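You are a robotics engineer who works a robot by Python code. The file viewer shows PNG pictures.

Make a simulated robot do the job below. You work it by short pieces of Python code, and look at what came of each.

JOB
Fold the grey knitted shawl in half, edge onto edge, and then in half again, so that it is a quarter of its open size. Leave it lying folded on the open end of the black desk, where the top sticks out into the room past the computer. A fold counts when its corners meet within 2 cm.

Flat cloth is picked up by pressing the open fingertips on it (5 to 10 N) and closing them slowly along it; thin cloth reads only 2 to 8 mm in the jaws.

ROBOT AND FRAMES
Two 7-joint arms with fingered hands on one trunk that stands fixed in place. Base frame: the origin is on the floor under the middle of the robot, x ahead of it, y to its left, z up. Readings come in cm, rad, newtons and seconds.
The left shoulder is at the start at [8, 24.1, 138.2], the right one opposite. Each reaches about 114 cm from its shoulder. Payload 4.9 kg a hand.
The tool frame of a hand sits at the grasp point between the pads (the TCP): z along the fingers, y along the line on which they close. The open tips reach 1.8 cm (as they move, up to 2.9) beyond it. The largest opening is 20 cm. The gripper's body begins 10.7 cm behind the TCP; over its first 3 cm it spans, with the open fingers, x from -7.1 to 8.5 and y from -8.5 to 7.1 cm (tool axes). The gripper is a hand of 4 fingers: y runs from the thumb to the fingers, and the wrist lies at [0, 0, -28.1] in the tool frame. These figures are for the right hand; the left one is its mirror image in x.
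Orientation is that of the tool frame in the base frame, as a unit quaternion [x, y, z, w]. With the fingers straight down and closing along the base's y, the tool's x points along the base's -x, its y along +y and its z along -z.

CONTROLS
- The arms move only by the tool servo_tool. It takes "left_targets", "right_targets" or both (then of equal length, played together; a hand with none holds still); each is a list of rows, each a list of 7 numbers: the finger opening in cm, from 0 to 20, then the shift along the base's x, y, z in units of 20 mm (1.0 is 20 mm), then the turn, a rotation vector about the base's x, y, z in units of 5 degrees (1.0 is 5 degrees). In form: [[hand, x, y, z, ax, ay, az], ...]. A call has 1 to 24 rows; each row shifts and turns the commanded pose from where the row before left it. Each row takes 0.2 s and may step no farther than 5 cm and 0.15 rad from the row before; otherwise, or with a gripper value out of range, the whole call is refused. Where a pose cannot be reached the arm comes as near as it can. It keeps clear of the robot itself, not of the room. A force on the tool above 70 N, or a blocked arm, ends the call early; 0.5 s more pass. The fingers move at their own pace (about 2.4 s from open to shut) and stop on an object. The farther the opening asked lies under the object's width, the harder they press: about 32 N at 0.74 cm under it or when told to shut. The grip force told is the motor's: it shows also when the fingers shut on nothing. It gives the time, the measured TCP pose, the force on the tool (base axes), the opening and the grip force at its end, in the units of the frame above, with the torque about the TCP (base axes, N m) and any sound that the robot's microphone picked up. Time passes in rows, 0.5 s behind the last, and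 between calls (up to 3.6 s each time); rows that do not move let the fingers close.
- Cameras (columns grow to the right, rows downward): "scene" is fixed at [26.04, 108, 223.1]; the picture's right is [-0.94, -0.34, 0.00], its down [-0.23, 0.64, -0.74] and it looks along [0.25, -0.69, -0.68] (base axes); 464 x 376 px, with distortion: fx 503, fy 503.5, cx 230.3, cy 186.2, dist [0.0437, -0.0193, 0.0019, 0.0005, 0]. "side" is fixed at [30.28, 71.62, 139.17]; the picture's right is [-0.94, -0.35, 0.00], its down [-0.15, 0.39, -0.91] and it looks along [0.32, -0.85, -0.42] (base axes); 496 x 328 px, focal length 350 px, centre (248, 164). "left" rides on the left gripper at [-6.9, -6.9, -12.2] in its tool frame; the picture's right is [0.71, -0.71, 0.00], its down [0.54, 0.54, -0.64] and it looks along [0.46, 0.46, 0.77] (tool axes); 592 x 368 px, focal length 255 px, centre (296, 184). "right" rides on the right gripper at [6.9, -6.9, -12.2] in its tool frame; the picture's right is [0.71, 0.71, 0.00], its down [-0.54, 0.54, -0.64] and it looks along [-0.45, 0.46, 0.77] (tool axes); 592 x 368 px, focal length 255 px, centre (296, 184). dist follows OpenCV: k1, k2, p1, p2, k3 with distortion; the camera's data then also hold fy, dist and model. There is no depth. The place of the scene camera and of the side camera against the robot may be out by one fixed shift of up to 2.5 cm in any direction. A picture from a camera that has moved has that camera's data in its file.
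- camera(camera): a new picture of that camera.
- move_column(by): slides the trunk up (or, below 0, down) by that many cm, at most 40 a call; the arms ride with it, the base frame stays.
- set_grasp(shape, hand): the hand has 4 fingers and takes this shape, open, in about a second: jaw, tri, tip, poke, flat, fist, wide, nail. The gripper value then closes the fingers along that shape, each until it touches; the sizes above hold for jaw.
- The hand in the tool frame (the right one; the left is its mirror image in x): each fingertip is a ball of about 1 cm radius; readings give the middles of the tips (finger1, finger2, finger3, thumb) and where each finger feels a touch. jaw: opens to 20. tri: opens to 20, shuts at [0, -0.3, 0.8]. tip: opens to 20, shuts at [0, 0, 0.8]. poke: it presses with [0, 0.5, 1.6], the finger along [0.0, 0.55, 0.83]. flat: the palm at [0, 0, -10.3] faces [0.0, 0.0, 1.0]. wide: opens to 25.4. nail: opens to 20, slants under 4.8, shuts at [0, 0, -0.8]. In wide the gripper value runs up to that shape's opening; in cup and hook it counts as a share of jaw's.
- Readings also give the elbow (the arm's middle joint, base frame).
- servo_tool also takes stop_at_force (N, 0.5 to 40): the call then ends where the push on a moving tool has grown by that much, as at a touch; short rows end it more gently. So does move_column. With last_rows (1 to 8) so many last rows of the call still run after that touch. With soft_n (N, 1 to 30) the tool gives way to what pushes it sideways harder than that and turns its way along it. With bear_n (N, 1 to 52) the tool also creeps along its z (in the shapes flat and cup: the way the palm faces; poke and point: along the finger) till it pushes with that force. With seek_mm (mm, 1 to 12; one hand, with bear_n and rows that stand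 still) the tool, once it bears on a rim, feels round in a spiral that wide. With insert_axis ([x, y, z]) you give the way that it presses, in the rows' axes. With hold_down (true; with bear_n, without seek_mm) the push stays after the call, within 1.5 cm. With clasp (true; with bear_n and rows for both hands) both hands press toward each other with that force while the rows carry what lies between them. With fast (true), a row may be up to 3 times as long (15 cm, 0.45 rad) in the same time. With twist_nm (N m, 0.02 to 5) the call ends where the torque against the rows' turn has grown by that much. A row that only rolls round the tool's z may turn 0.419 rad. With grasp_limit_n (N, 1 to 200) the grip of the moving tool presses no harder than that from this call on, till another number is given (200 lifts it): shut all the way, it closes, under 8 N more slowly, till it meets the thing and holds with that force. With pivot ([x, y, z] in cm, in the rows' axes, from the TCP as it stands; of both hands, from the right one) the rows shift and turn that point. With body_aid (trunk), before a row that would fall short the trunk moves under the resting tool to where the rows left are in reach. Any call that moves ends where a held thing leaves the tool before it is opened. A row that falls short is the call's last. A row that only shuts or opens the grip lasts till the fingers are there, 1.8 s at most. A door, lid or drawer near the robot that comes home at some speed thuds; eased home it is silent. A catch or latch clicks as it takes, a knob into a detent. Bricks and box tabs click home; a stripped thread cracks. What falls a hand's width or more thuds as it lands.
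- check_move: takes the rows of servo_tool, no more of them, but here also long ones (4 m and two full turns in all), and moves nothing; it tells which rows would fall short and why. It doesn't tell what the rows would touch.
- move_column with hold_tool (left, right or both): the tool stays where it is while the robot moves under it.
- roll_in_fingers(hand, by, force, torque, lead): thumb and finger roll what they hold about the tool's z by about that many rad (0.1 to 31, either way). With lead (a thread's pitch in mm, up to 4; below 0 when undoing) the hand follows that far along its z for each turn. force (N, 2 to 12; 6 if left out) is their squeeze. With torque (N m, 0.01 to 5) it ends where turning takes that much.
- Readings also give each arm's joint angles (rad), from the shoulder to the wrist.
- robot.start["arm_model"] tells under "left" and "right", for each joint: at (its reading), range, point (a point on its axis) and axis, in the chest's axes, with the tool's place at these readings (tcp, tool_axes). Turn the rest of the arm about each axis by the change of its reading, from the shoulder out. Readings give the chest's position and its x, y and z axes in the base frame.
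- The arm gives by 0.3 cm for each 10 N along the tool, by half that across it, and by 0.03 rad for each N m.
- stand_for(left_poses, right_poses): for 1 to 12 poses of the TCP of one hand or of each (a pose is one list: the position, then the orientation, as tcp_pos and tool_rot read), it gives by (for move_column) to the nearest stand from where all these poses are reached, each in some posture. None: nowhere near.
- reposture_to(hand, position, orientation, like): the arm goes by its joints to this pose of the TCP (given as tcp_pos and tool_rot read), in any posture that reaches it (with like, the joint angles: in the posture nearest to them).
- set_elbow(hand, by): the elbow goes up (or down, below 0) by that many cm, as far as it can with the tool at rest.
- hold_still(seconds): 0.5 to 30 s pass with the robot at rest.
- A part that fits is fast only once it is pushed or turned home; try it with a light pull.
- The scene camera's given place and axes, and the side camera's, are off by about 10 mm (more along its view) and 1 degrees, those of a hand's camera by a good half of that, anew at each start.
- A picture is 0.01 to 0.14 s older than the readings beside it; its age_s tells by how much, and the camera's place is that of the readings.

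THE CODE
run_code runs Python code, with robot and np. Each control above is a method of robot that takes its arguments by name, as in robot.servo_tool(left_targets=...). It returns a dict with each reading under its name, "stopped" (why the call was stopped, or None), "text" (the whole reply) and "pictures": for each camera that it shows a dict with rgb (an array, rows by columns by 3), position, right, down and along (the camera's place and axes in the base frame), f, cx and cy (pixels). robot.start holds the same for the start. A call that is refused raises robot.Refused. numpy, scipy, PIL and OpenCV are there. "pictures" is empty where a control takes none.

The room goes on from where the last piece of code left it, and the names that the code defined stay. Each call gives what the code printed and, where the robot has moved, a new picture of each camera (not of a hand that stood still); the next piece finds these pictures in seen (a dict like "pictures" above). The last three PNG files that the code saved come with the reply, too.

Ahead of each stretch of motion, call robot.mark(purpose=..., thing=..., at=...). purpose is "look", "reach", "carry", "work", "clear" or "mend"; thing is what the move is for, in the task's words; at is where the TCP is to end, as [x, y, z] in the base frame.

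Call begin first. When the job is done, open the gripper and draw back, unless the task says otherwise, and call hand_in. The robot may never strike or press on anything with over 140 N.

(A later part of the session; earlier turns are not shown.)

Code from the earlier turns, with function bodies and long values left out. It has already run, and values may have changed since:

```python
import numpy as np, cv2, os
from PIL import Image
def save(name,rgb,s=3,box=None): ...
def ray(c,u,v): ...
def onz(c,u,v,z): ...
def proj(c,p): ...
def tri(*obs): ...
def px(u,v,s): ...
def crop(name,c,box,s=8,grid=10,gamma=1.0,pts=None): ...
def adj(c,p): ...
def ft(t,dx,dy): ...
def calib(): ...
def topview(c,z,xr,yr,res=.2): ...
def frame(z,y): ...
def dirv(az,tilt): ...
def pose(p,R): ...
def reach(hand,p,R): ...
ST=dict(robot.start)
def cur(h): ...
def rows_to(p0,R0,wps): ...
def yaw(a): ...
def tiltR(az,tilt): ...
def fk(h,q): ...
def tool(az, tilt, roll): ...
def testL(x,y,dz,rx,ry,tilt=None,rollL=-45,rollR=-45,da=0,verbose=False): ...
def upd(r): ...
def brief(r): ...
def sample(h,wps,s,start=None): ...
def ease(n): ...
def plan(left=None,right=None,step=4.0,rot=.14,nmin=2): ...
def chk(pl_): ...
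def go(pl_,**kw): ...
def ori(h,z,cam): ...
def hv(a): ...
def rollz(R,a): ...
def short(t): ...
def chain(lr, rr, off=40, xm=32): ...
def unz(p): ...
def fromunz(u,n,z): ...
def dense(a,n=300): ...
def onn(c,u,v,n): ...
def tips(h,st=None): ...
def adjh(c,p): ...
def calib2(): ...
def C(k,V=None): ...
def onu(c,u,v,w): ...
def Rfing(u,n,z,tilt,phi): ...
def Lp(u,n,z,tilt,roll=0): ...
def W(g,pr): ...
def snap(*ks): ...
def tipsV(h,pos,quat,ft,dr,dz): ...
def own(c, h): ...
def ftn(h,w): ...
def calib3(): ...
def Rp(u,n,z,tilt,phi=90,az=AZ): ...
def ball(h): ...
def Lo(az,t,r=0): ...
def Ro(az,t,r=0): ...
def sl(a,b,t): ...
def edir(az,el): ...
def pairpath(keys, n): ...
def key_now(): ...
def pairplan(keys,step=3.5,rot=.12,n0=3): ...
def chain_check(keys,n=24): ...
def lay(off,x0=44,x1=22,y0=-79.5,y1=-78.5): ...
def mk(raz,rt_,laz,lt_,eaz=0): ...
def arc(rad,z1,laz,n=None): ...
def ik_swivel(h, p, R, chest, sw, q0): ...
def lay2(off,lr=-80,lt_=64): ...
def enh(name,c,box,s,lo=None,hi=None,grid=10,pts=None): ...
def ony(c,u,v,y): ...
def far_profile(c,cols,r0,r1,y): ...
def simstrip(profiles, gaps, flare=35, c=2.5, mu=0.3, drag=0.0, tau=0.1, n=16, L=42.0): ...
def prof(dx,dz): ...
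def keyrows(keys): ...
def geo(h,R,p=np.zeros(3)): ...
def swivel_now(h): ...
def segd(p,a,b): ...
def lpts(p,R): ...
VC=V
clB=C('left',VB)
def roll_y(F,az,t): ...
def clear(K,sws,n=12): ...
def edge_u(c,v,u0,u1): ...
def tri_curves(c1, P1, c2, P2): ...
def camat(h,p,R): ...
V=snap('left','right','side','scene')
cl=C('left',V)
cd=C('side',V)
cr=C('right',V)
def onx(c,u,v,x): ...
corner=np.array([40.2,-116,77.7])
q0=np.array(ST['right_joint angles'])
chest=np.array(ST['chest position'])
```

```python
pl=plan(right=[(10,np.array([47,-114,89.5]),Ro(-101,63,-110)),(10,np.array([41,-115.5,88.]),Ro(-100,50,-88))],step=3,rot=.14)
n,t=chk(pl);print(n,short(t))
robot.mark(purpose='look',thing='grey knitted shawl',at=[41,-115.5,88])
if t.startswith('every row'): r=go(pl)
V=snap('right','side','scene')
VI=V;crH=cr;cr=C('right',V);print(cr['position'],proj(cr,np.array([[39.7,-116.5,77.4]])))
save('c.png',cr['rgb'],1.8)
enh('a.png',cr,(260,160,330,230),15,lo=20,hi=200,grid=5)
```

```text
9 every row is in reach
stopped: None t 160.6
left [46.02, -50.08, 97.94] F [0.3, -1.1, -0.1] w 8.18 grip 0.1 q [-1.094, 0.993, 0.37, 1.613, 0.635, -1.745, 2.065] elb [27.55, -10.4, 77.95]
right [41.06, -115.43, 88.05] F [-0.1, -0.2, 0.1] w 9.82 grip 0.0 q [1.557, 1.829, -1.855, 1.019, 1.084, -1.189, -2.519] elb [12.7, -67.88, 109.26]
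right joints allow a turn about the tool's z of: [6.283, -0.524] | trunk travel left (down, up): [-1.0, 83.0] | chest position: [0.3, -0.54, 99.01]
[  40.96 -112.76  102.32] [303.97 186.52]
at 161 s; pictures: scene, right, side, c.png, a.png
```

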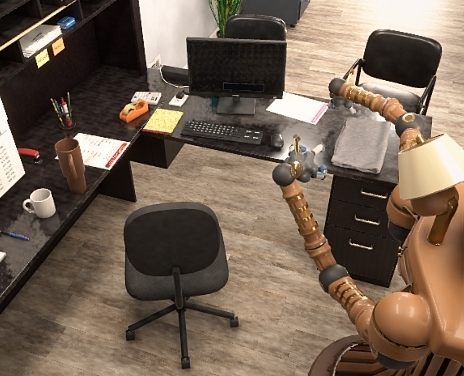

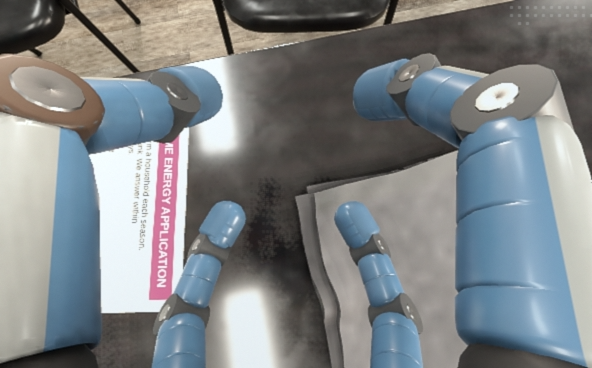

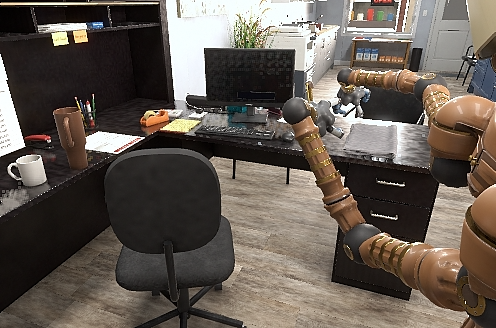

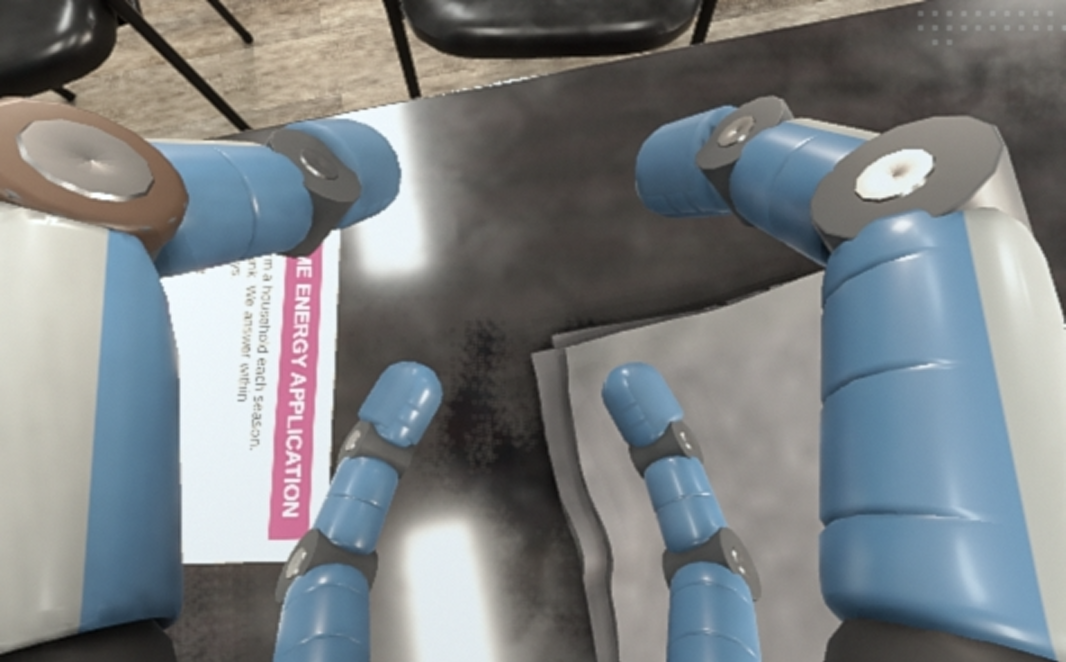

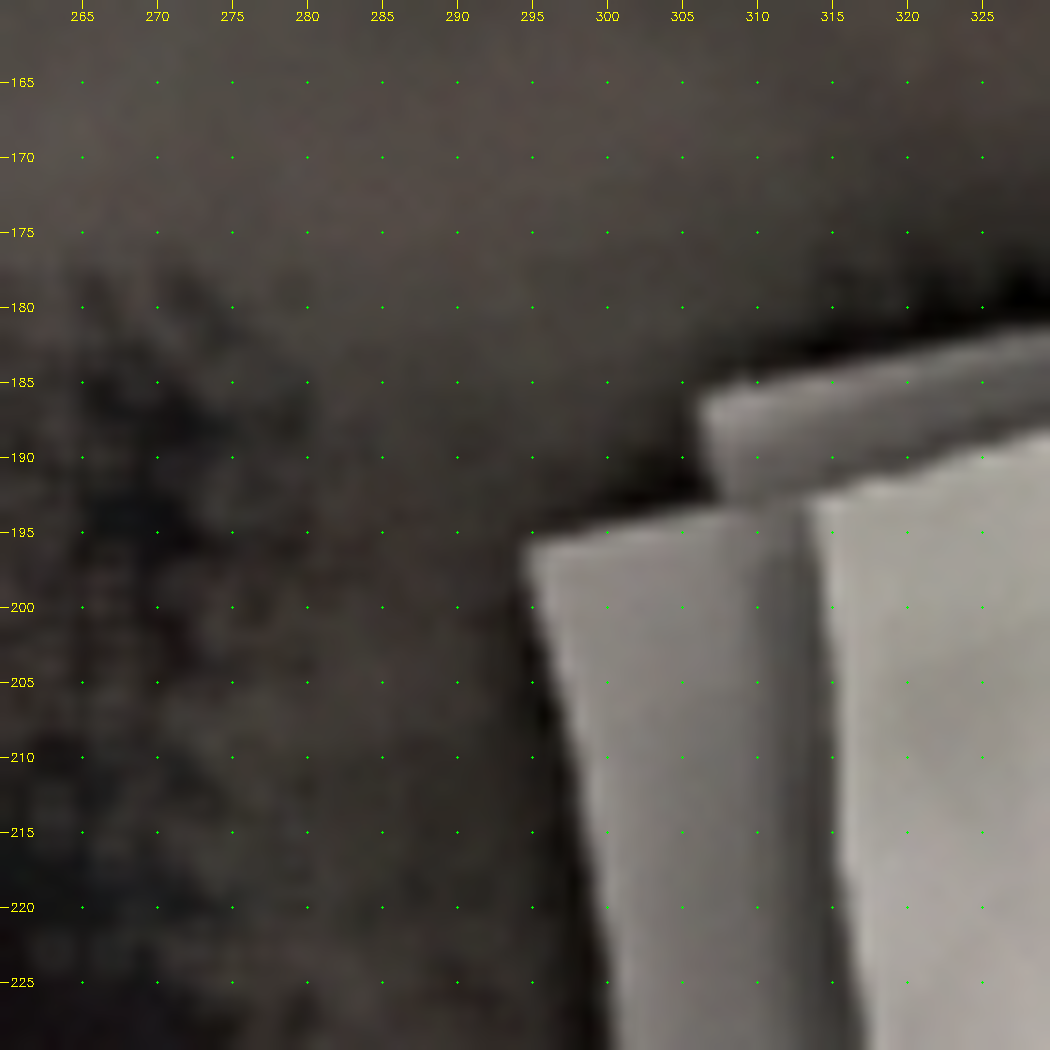

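```python
def tri2(*obs):
    A=np.zeros((3,3));b=np.zeros(3)
    for c,u,v in obs:
        o=np.array(c['position']);d=onz(c,u,v,0)-o;d/=np.linalg.norm(d);M=np.eye(3)-np.outer(d,d);A+=M;b+=M@o
    return np.linalg.solve(A,b)
P={'L2':tri2((cr,305.9,185.9),(crH,315.8,231.8)),'L3':tri2((cr,294.3,195.7),(crH,310.5,234.4)),'L4':tri2((cr,313.5,192.8),(crH,327,237.5)),'L4b':tri2((cr,312,193),(crH,322.5,238.3))}
print(P)
ks=list(P)
for i in range(3):
    for j in range(i+1,3):
        d=P[ks[i]]-P[ks[j]];print(ks[i],ks[j],d.round(2),np.linalg.norm(d[:2]).round(2),np.linalg.norm(d).round(2))
enh('a.png',cr,(290,130,470,368),4.5,lo=20,hi=200,grid=10)
enh('b.png',C('scene',V),(325,108,400,180),13,grid=5)
```

```text
{'L2': array([  39.49, -116.55,   77.25]), 'L3': array([  40.82, -115.78,   77.61]), 'L4': array([  39.  , -115.59,   78.48]), 'L4b': array([  39.09, -115.66,   77.87])}
L2 L3 [-1.33 -0.77 -0.36] 1.54 1.58
L2 L4 [ 0.49 -0.96 -1.23] 1.08 1.64
L3 L4 [ 1.82 -0.19 -0.87] 1.83 2.03
at 161 s; pictures: a.png, b.png
```

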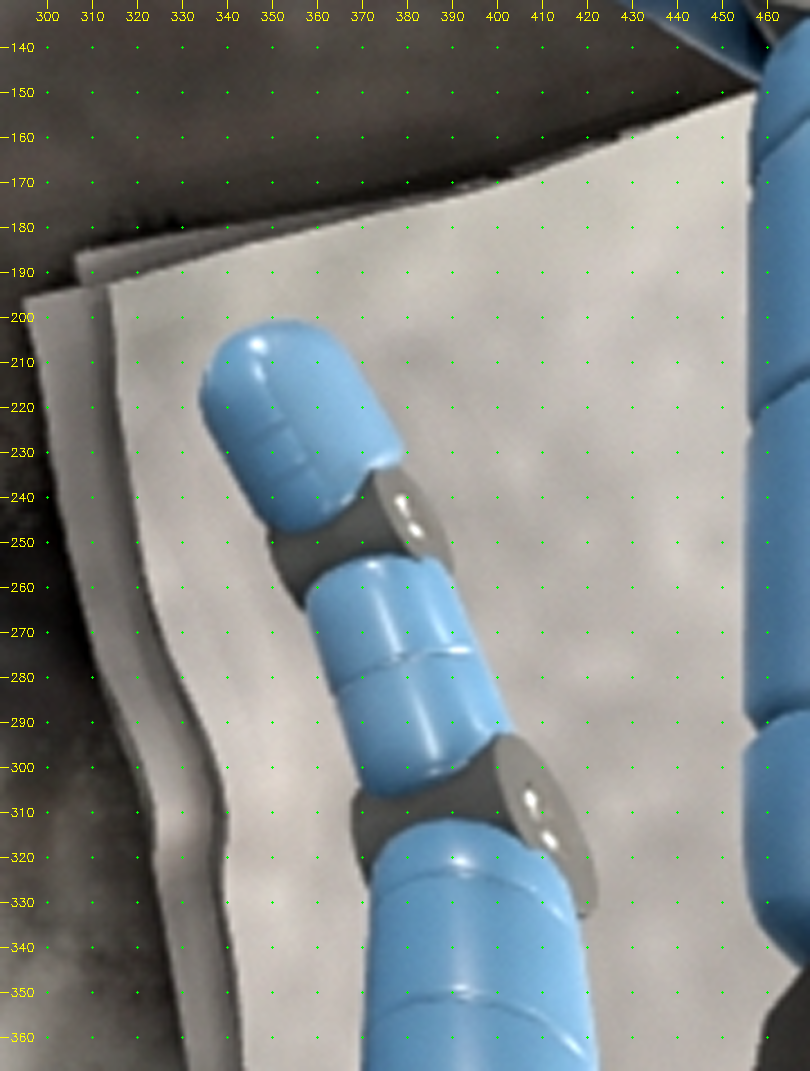

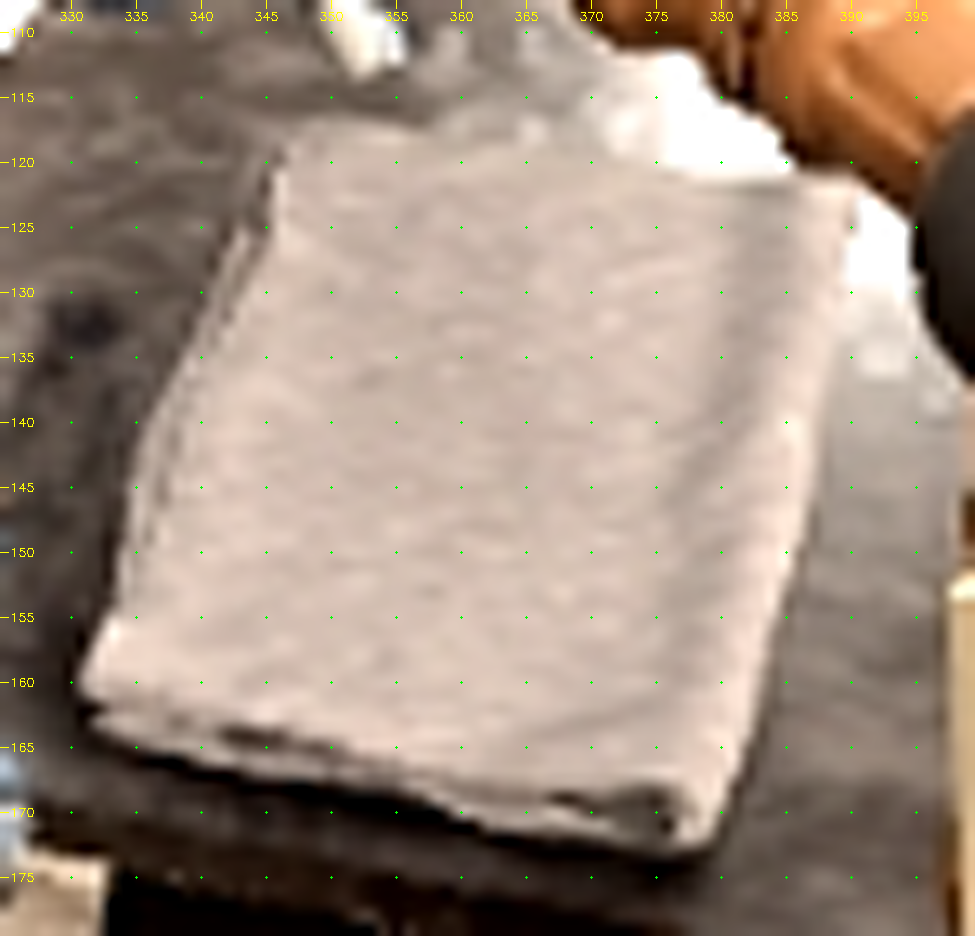

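```python
def avg(k,n=6):
    ims=[robot.camera(camera=k)['pictures'][k] for _ in range(n)];c=dict(ims[0]);c['rgb']=np.mean([i['rgb'].astype(np.float32) for i in ims],0);return c
def corner_fit(c,segA,segB):
    # two edges given as ((u0,v0),(u1,v1)); subpixel line fits, then their crossing
    g=c['rgb'].astype(np.float32).mean(2);L=[]
    from scipy.ndimage import map_coordinates
    for a,b in (segA,segB):
        a,b=np.array(a,float),np.array(b,float);t=(b-a)/np.linalg.norm(b-a);n=np.array([-t[1],t[0]]);pts=[]
        for s in np.linspace(0,1,12):
            p=a+(b-a)*s;o=np.arange(-2.5,2.51,.05);q=p+o[:,None]*n;pr=map_coordinates(g,[q[:,1],q[:,0]],order=3);d=np.abs(np.gradient(pr));pts.append(q[d.argmax()])
        pts=np.array(pts);m=pts.mean(0);v=np.linalg.svd(pts-m)[2][0];L.append((m,v))
    s=np.linalg.solve(np.c_[L[0][1],-L[1][1]],L[1][0]-L[0][0]);return L[0][0]+s[0]*L[0][1]
def meas(c):
    return {'L3':corner_fit(c,((294.8,198),(297.5,211)),((296.5,195.3),(305,193.6))),'L4':corner_fit(c,((313.8,195),(315.2,208)),((316,192.3),(328,188.8))),'L2':corner_fit(c,((306.2,187.5),(307.2,191.5)),((308,185.3),(320,183)))}
c1=robot.camera(camera='right')['pictures']['right'];m1=meas(c1);print(m1)
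r=upd(robot.hold_still(seconds=6))
c2=robot.camera(camera='right')['pictures']['right'];m2=meas(c2);print(m2,r['t'])
print(np.round(crH['rgb'][228:240,303:320].mean(2)).astype(int))
```

```text
{'L3': array([294.39, 196.04]), 'L4': array([313.69, 192.8 ]), 'L2': array([306.04, 185.85])}
{'L3': array([293.64, 196.57]), 'L4': array([312.94, 193.49]), 'L2': array([302.9 , 187.02])} 166.6
[[ 64  66  67  67  67  67  64  65  64  64  63  62  60  61  61  61  64]
 [ 64  66  66  67  67  66  65  64  61  59  60  60  58  58  57  58  61]
 [ 62  65  65  67  65  64  65  64  62  58  56  55  56  54  54  53  54]
 [ 61  64  64  64  62  62  64  63  61  58  55  54  52  51  52  49  49]
 [ 59  61  61  60  60  61  60  59  54  61  57  54  52  58  68  59  49]
 [ 55  55  55  53  53  51  47  41  46  68  60  51  60  88 105  97  74]
 [ 50  49  47  46  47  36  33  39  58  76  59  48  56  86 107 107 104]
 [ 46  44  41  39  39  31  37  61  98 119 100  82  76  89  98 100 101]
 [ 44  38  34  32  38  42  56  68  94 130 133 133 132 127 109 102 101]
 [ 37  33  29  32  52  63  67  64  84 129 134 133 133 134 132 132 128]
 [ 32  30  25  37  62  67  66  65  78 120 132 130 130 130 133 134 135]
 [ 26  22  20  32  59  65  64  64  74 109 129 128 128 130 132 132 130]]
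at 167 s; pictures: scene, side
```

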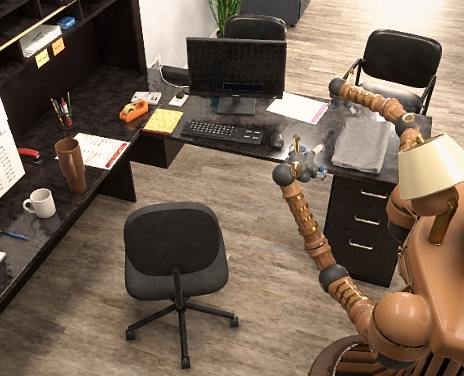

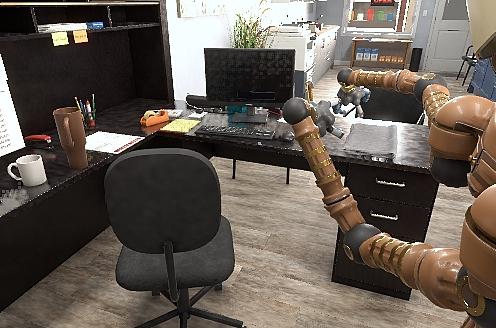

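```python
a1=c1['rgb'][176:208,288:324].astype(np.float32);a2=c2['rgb'][176:208,288:324].astype(np.float32)
im=np.hstack([cv2.resize(np.clip((a-20)/130,0,1)**.8*255,None,fx=16,fy=16,interpolation=cv2.INTER_CUBIC) for a in (a1,a2)])
Image.fromarray(np.clip(im,0,255).astype(np.uint8)).save('a.png')
print(np.round(c2['rgb'][182:195,300:313].mean(2)).astype(int))
# where would the bottom layer show in the slanted view if it lay flush with the second?
L2=P['L2']
print(proj(crH,np.array([L2,L2-[0,0,.65],L2-[0,0,1.3],L2-[0.7,0,.65],L2-[0.7,0,1.3]])))
crop('b.png',clB,(200,0,250,60),18,grid=5,gamma=1.2)
clC=C('left',VC);enh('c.png',clC,(280,0,350,55),15,lo=40,hi=170,grid=5)
```

```text
[[ 68  67  67  65  64  60  56  54  55  54  51  44  40]
 [ 66  65  62  63  59  54  51  49  47  46  43  40  38]
 [ 63  60  60  58  57  53  48  45  43  41  38  37  37]
 [ 62  60  59  57  53  54  52  47  47  48  52  59  69]
 [ 62  58  56  52  61  83  79  75  82  91 103 113 114]
 [ 58  57  53  54  86 128 112 113 116 115 115 115 112]
 [ 56  56  51  48  77 128 108 112 113 111 107 105 103]
 [ 55  53  50  43  67 114 105 108 108 103  97  93  92]
 [ 52  49  44  37  56  97  98 100  97  95  91  90  84]
 [ 48  39  34  32  40  62  62  86  87  85  85  83  82]
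 [ 46  36  34  30  28  29  43  84  86  82  82  81  81]
 [ 38  33  30  28  22  18  42  80  84  78  77  76  79]
 [ 32  33  38  46  54  57  68  82  99  98  93  89  88]]
[[315.81 231.89]
 [311.89 233.46]
 [308.08 235.  ]
 [315.88 234.84]
 [312.07 236.34]]
at 167 s; pictures: a.png, b.png, c.png
```

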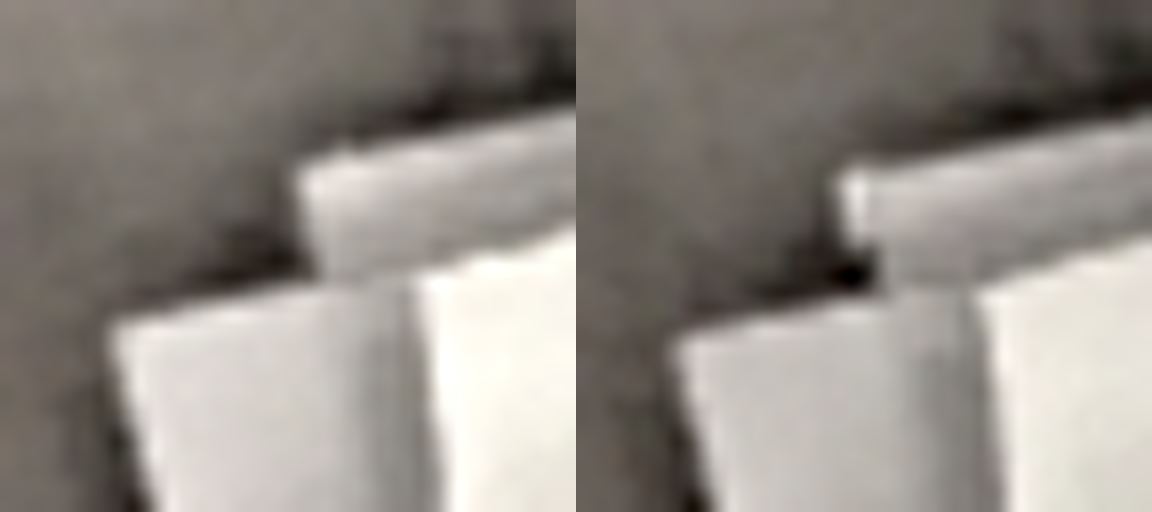

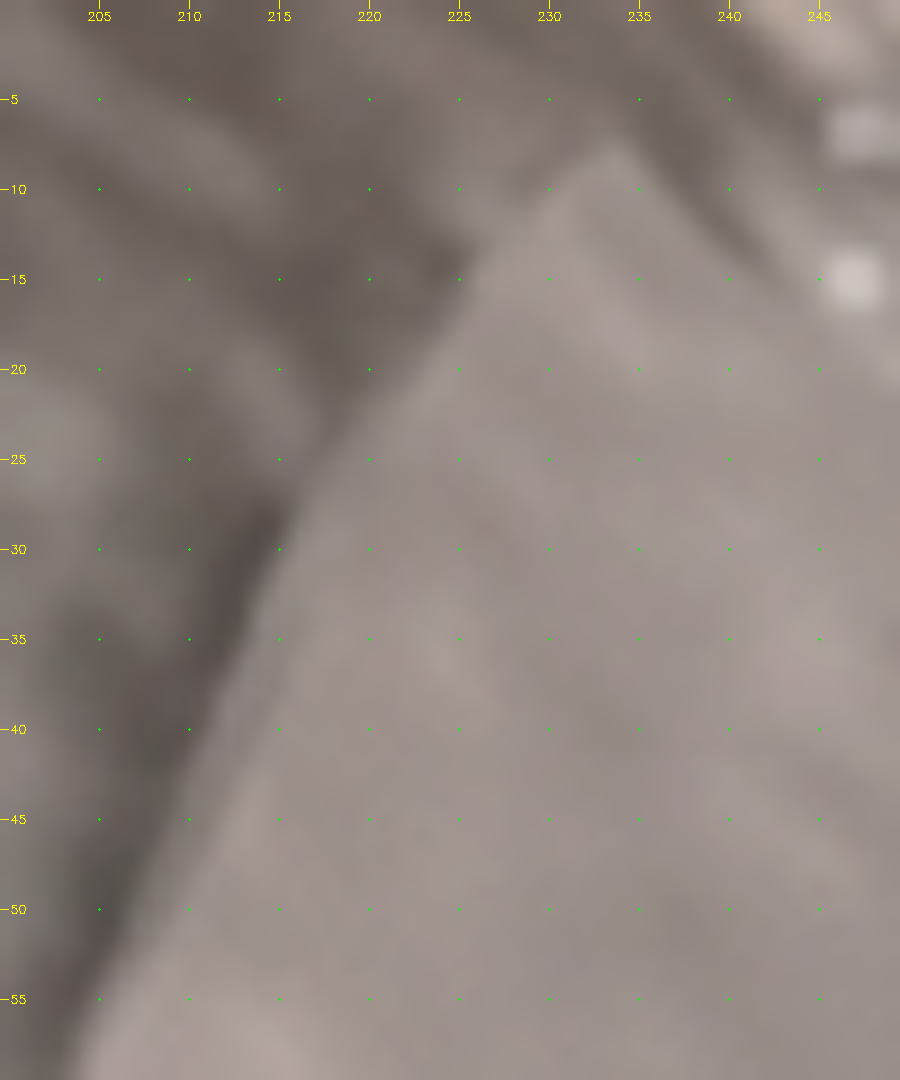

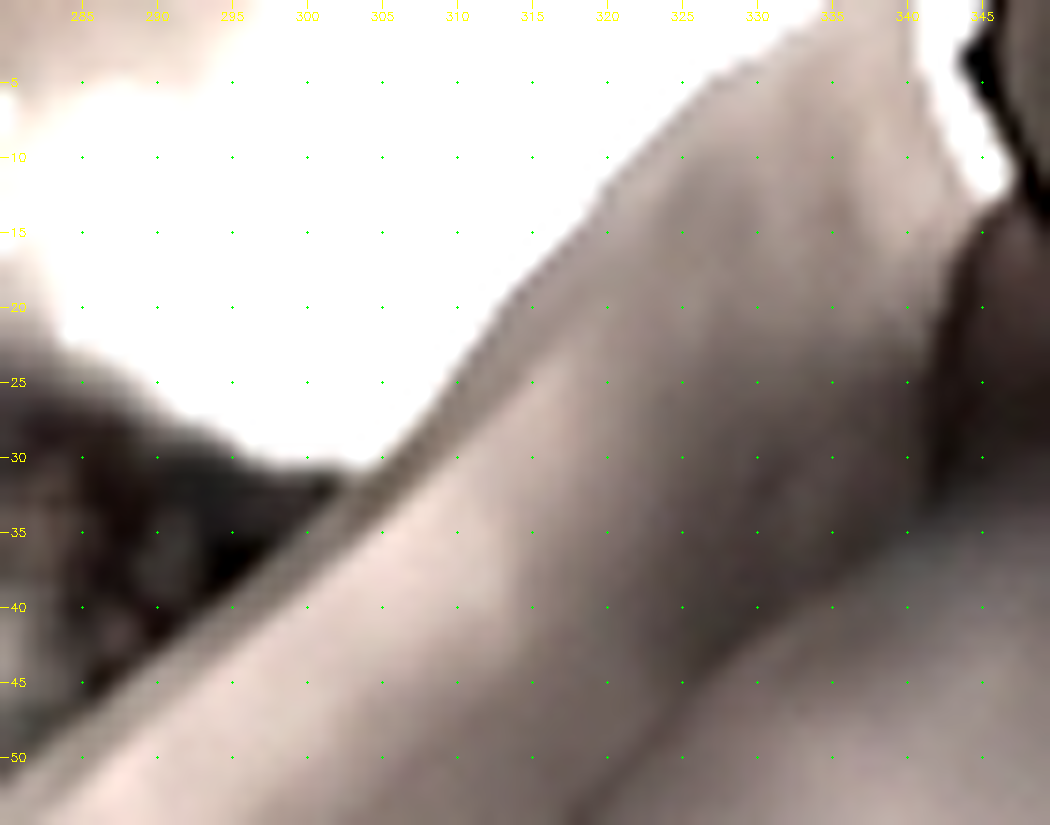

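```python
pe=np.array([43.5,-98,106.])
pl=plan(right=[(10,pe,Ro(-101,53,-85))],step=4,rot=.14)
n,t=chk(pl);print(n,short(t))
robot.mark(purpose='clear',thing='grey knitted shawl',at=[43.5,-98,106])
if t.startswith('every row'): r=go(pl)
V=snap('left','right','side','scene');VJ=V
cr=C('right',V)
save('c.png',cr['rgb'],1.8)
save('a.png',V['scene']['rgb'],2)
enh('b.png',C('side',V),(325,105,445,175),9,grid=10)
```

```text
9 every row is in reach
stopped: None t 168.8
left [46.01, -50.1, 97.93] F [-0.6, -0.4, 0.4] w 8.18 grip 0.0 q [-1.096, 0.988, 0.372, 1.613, 0.635, -1.742, 2.063] elb [27.55, -10.06, 78.01]
right [43.53, -98.09, 106.08] F [-0.6, 0.4, 0.1] w 9.83 grip 0.1 q [1.677, 1.95, -1.457, 1.484, 1.004, -1.684, -2.349] elb [7.69, -65.69, 116.38]
right joints allow a turn about the tool's z of: [5.76, -0.698] | trunk travel left (down, up): [-1.0, 83.0] | chest position: [0.34, -0.51, 99.25]
at 169 s; pictures: scene, right, side, c.png, a.png, b.png
```

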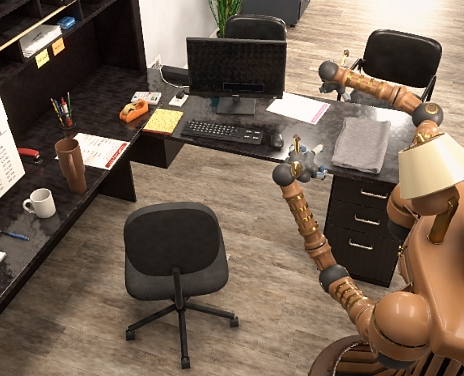

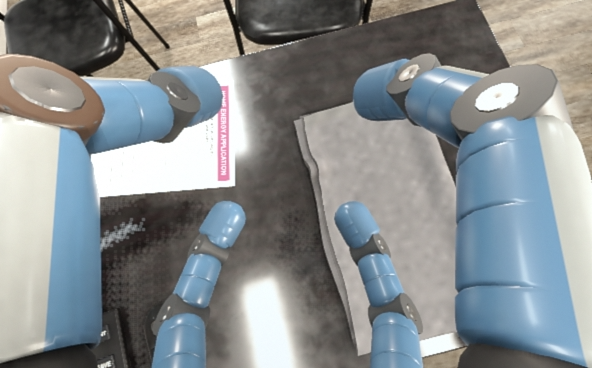

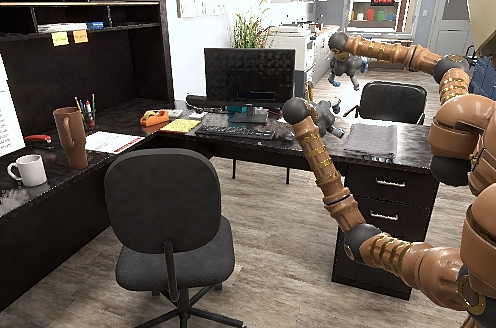

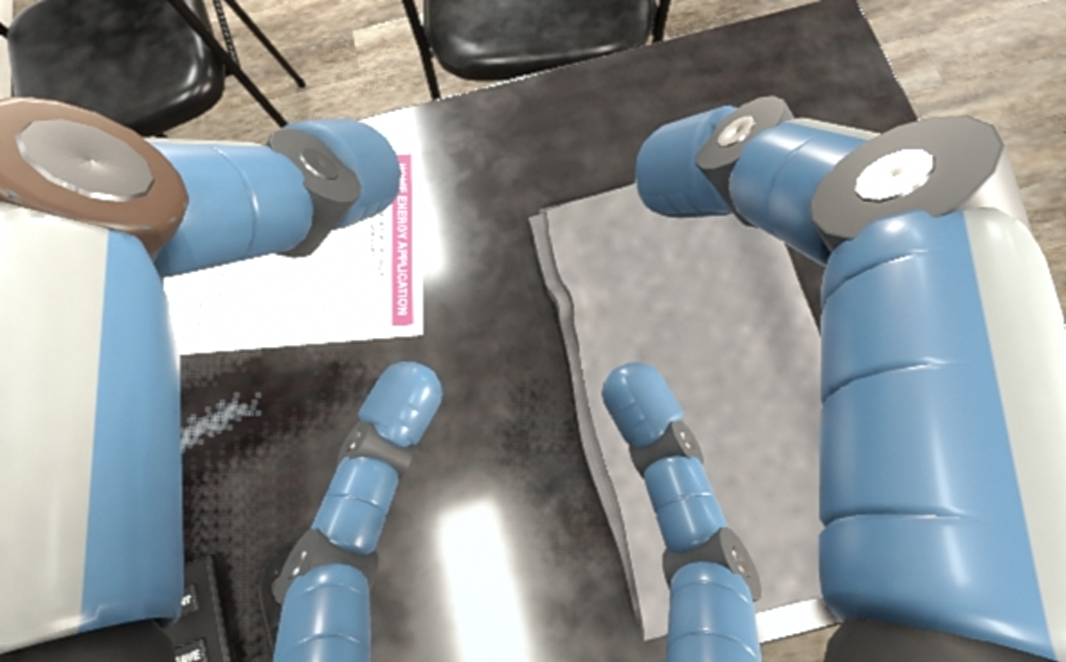

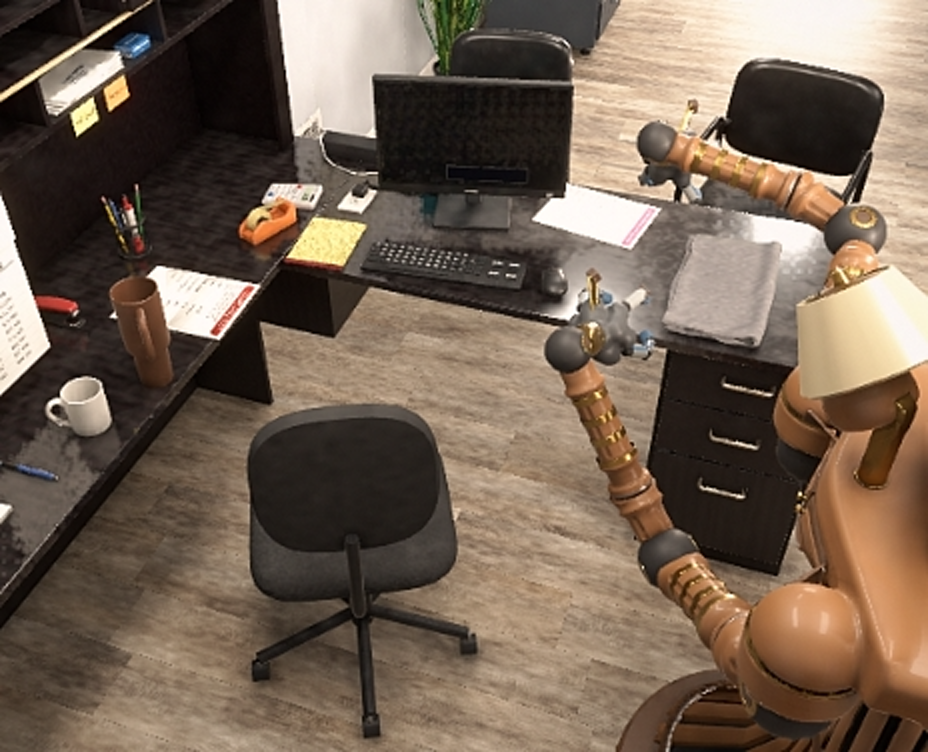

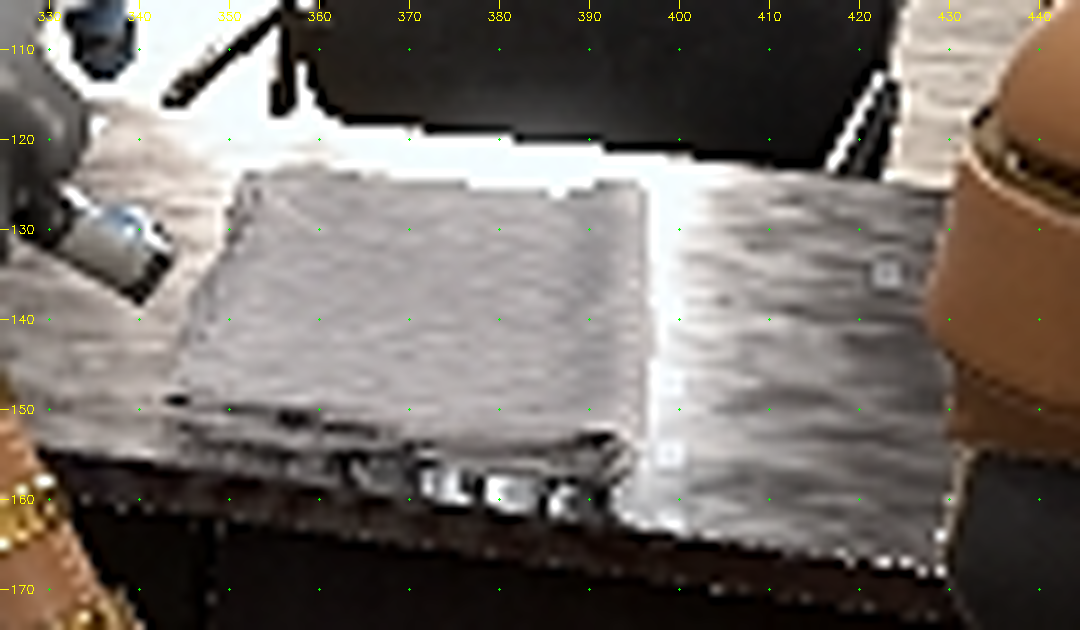

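```python
s0=robot.start['pictures']['scene']['rgb'];s1=V['scene']['rgb']
Image.fromarray(cv2.resize(np.hstack([s0,s1]),None,fx=1.4,fy=1.4,interpolation=cv2.INTER_CUBIC)).save('a.png')
enh('b.png',cr,(280,102,325,140),22,lo=30,hi=200,grid=5)
f3=corner_fit(cr,((294.3,122),(296,130)),((295.5,119.6),(299,118.8)));f4=corner_fit(cr,((304,119),(305.2,128)),((306,116),(315,113.3)))
a,b=onz(cr,*f3,77.6),onz(cr,*f4,78.5);print(f3,f4,a,b,np.linalg.norm((a-b)[:2]))
```

```text
[293.15 120.44] [303.24 115.23] [  40.97 -115.87   77.6 ] [  39.05 -115.91   78.5 ] 1.9232936633949416
at 169 s; pictures: a.png, b.png
```

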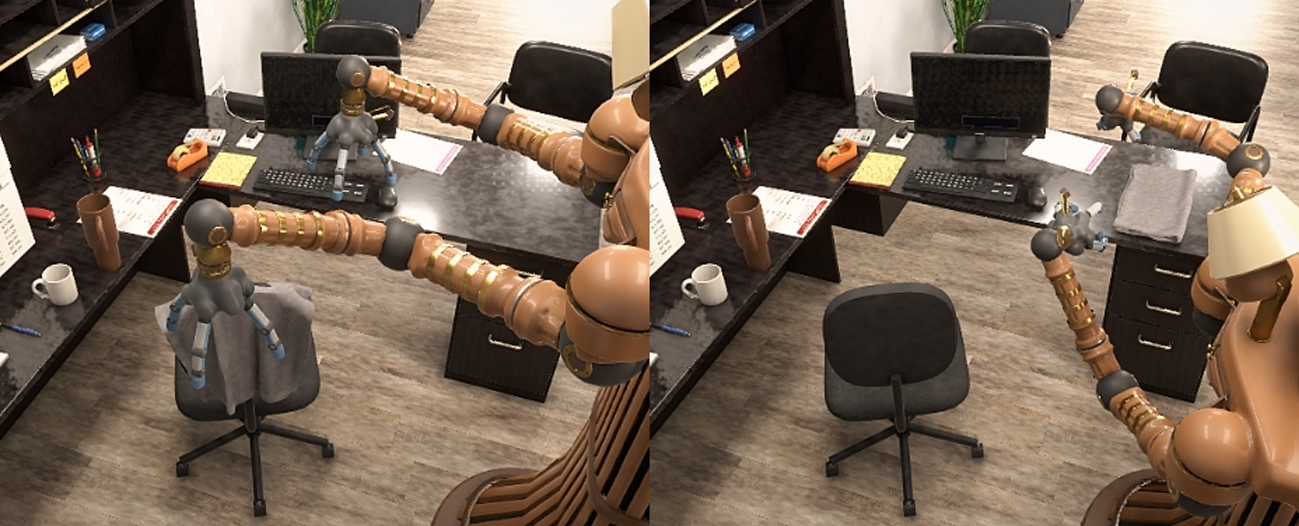

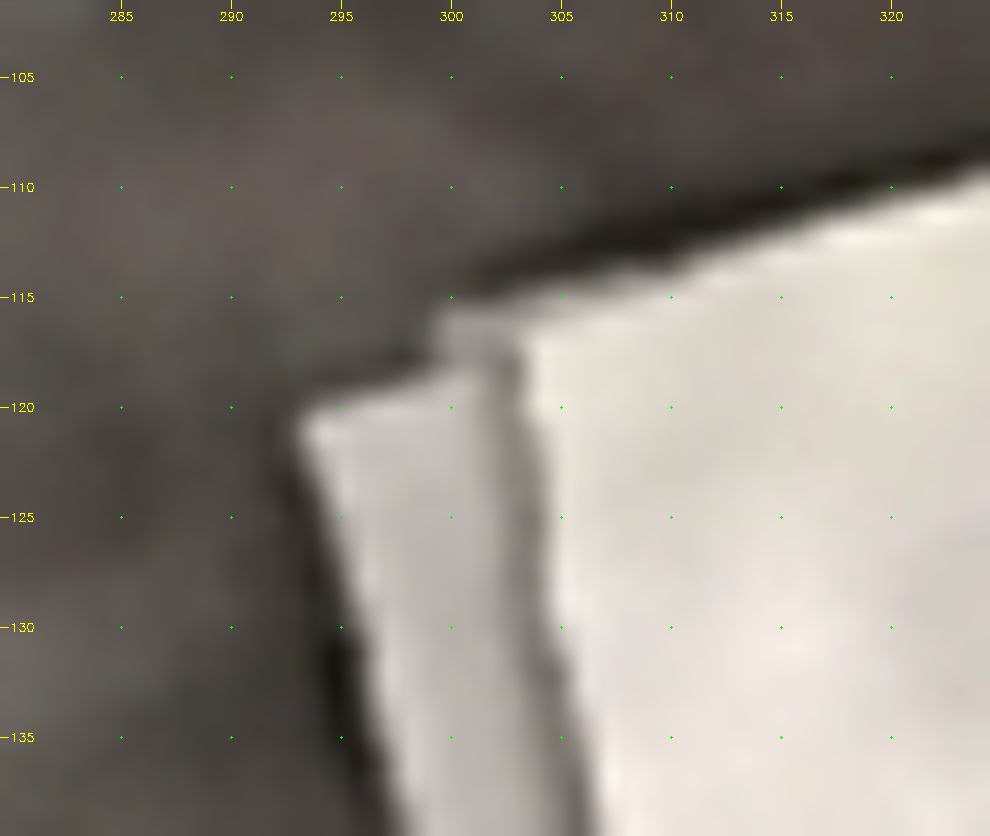

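Request:
hand_in()

```text
Handed in.
```

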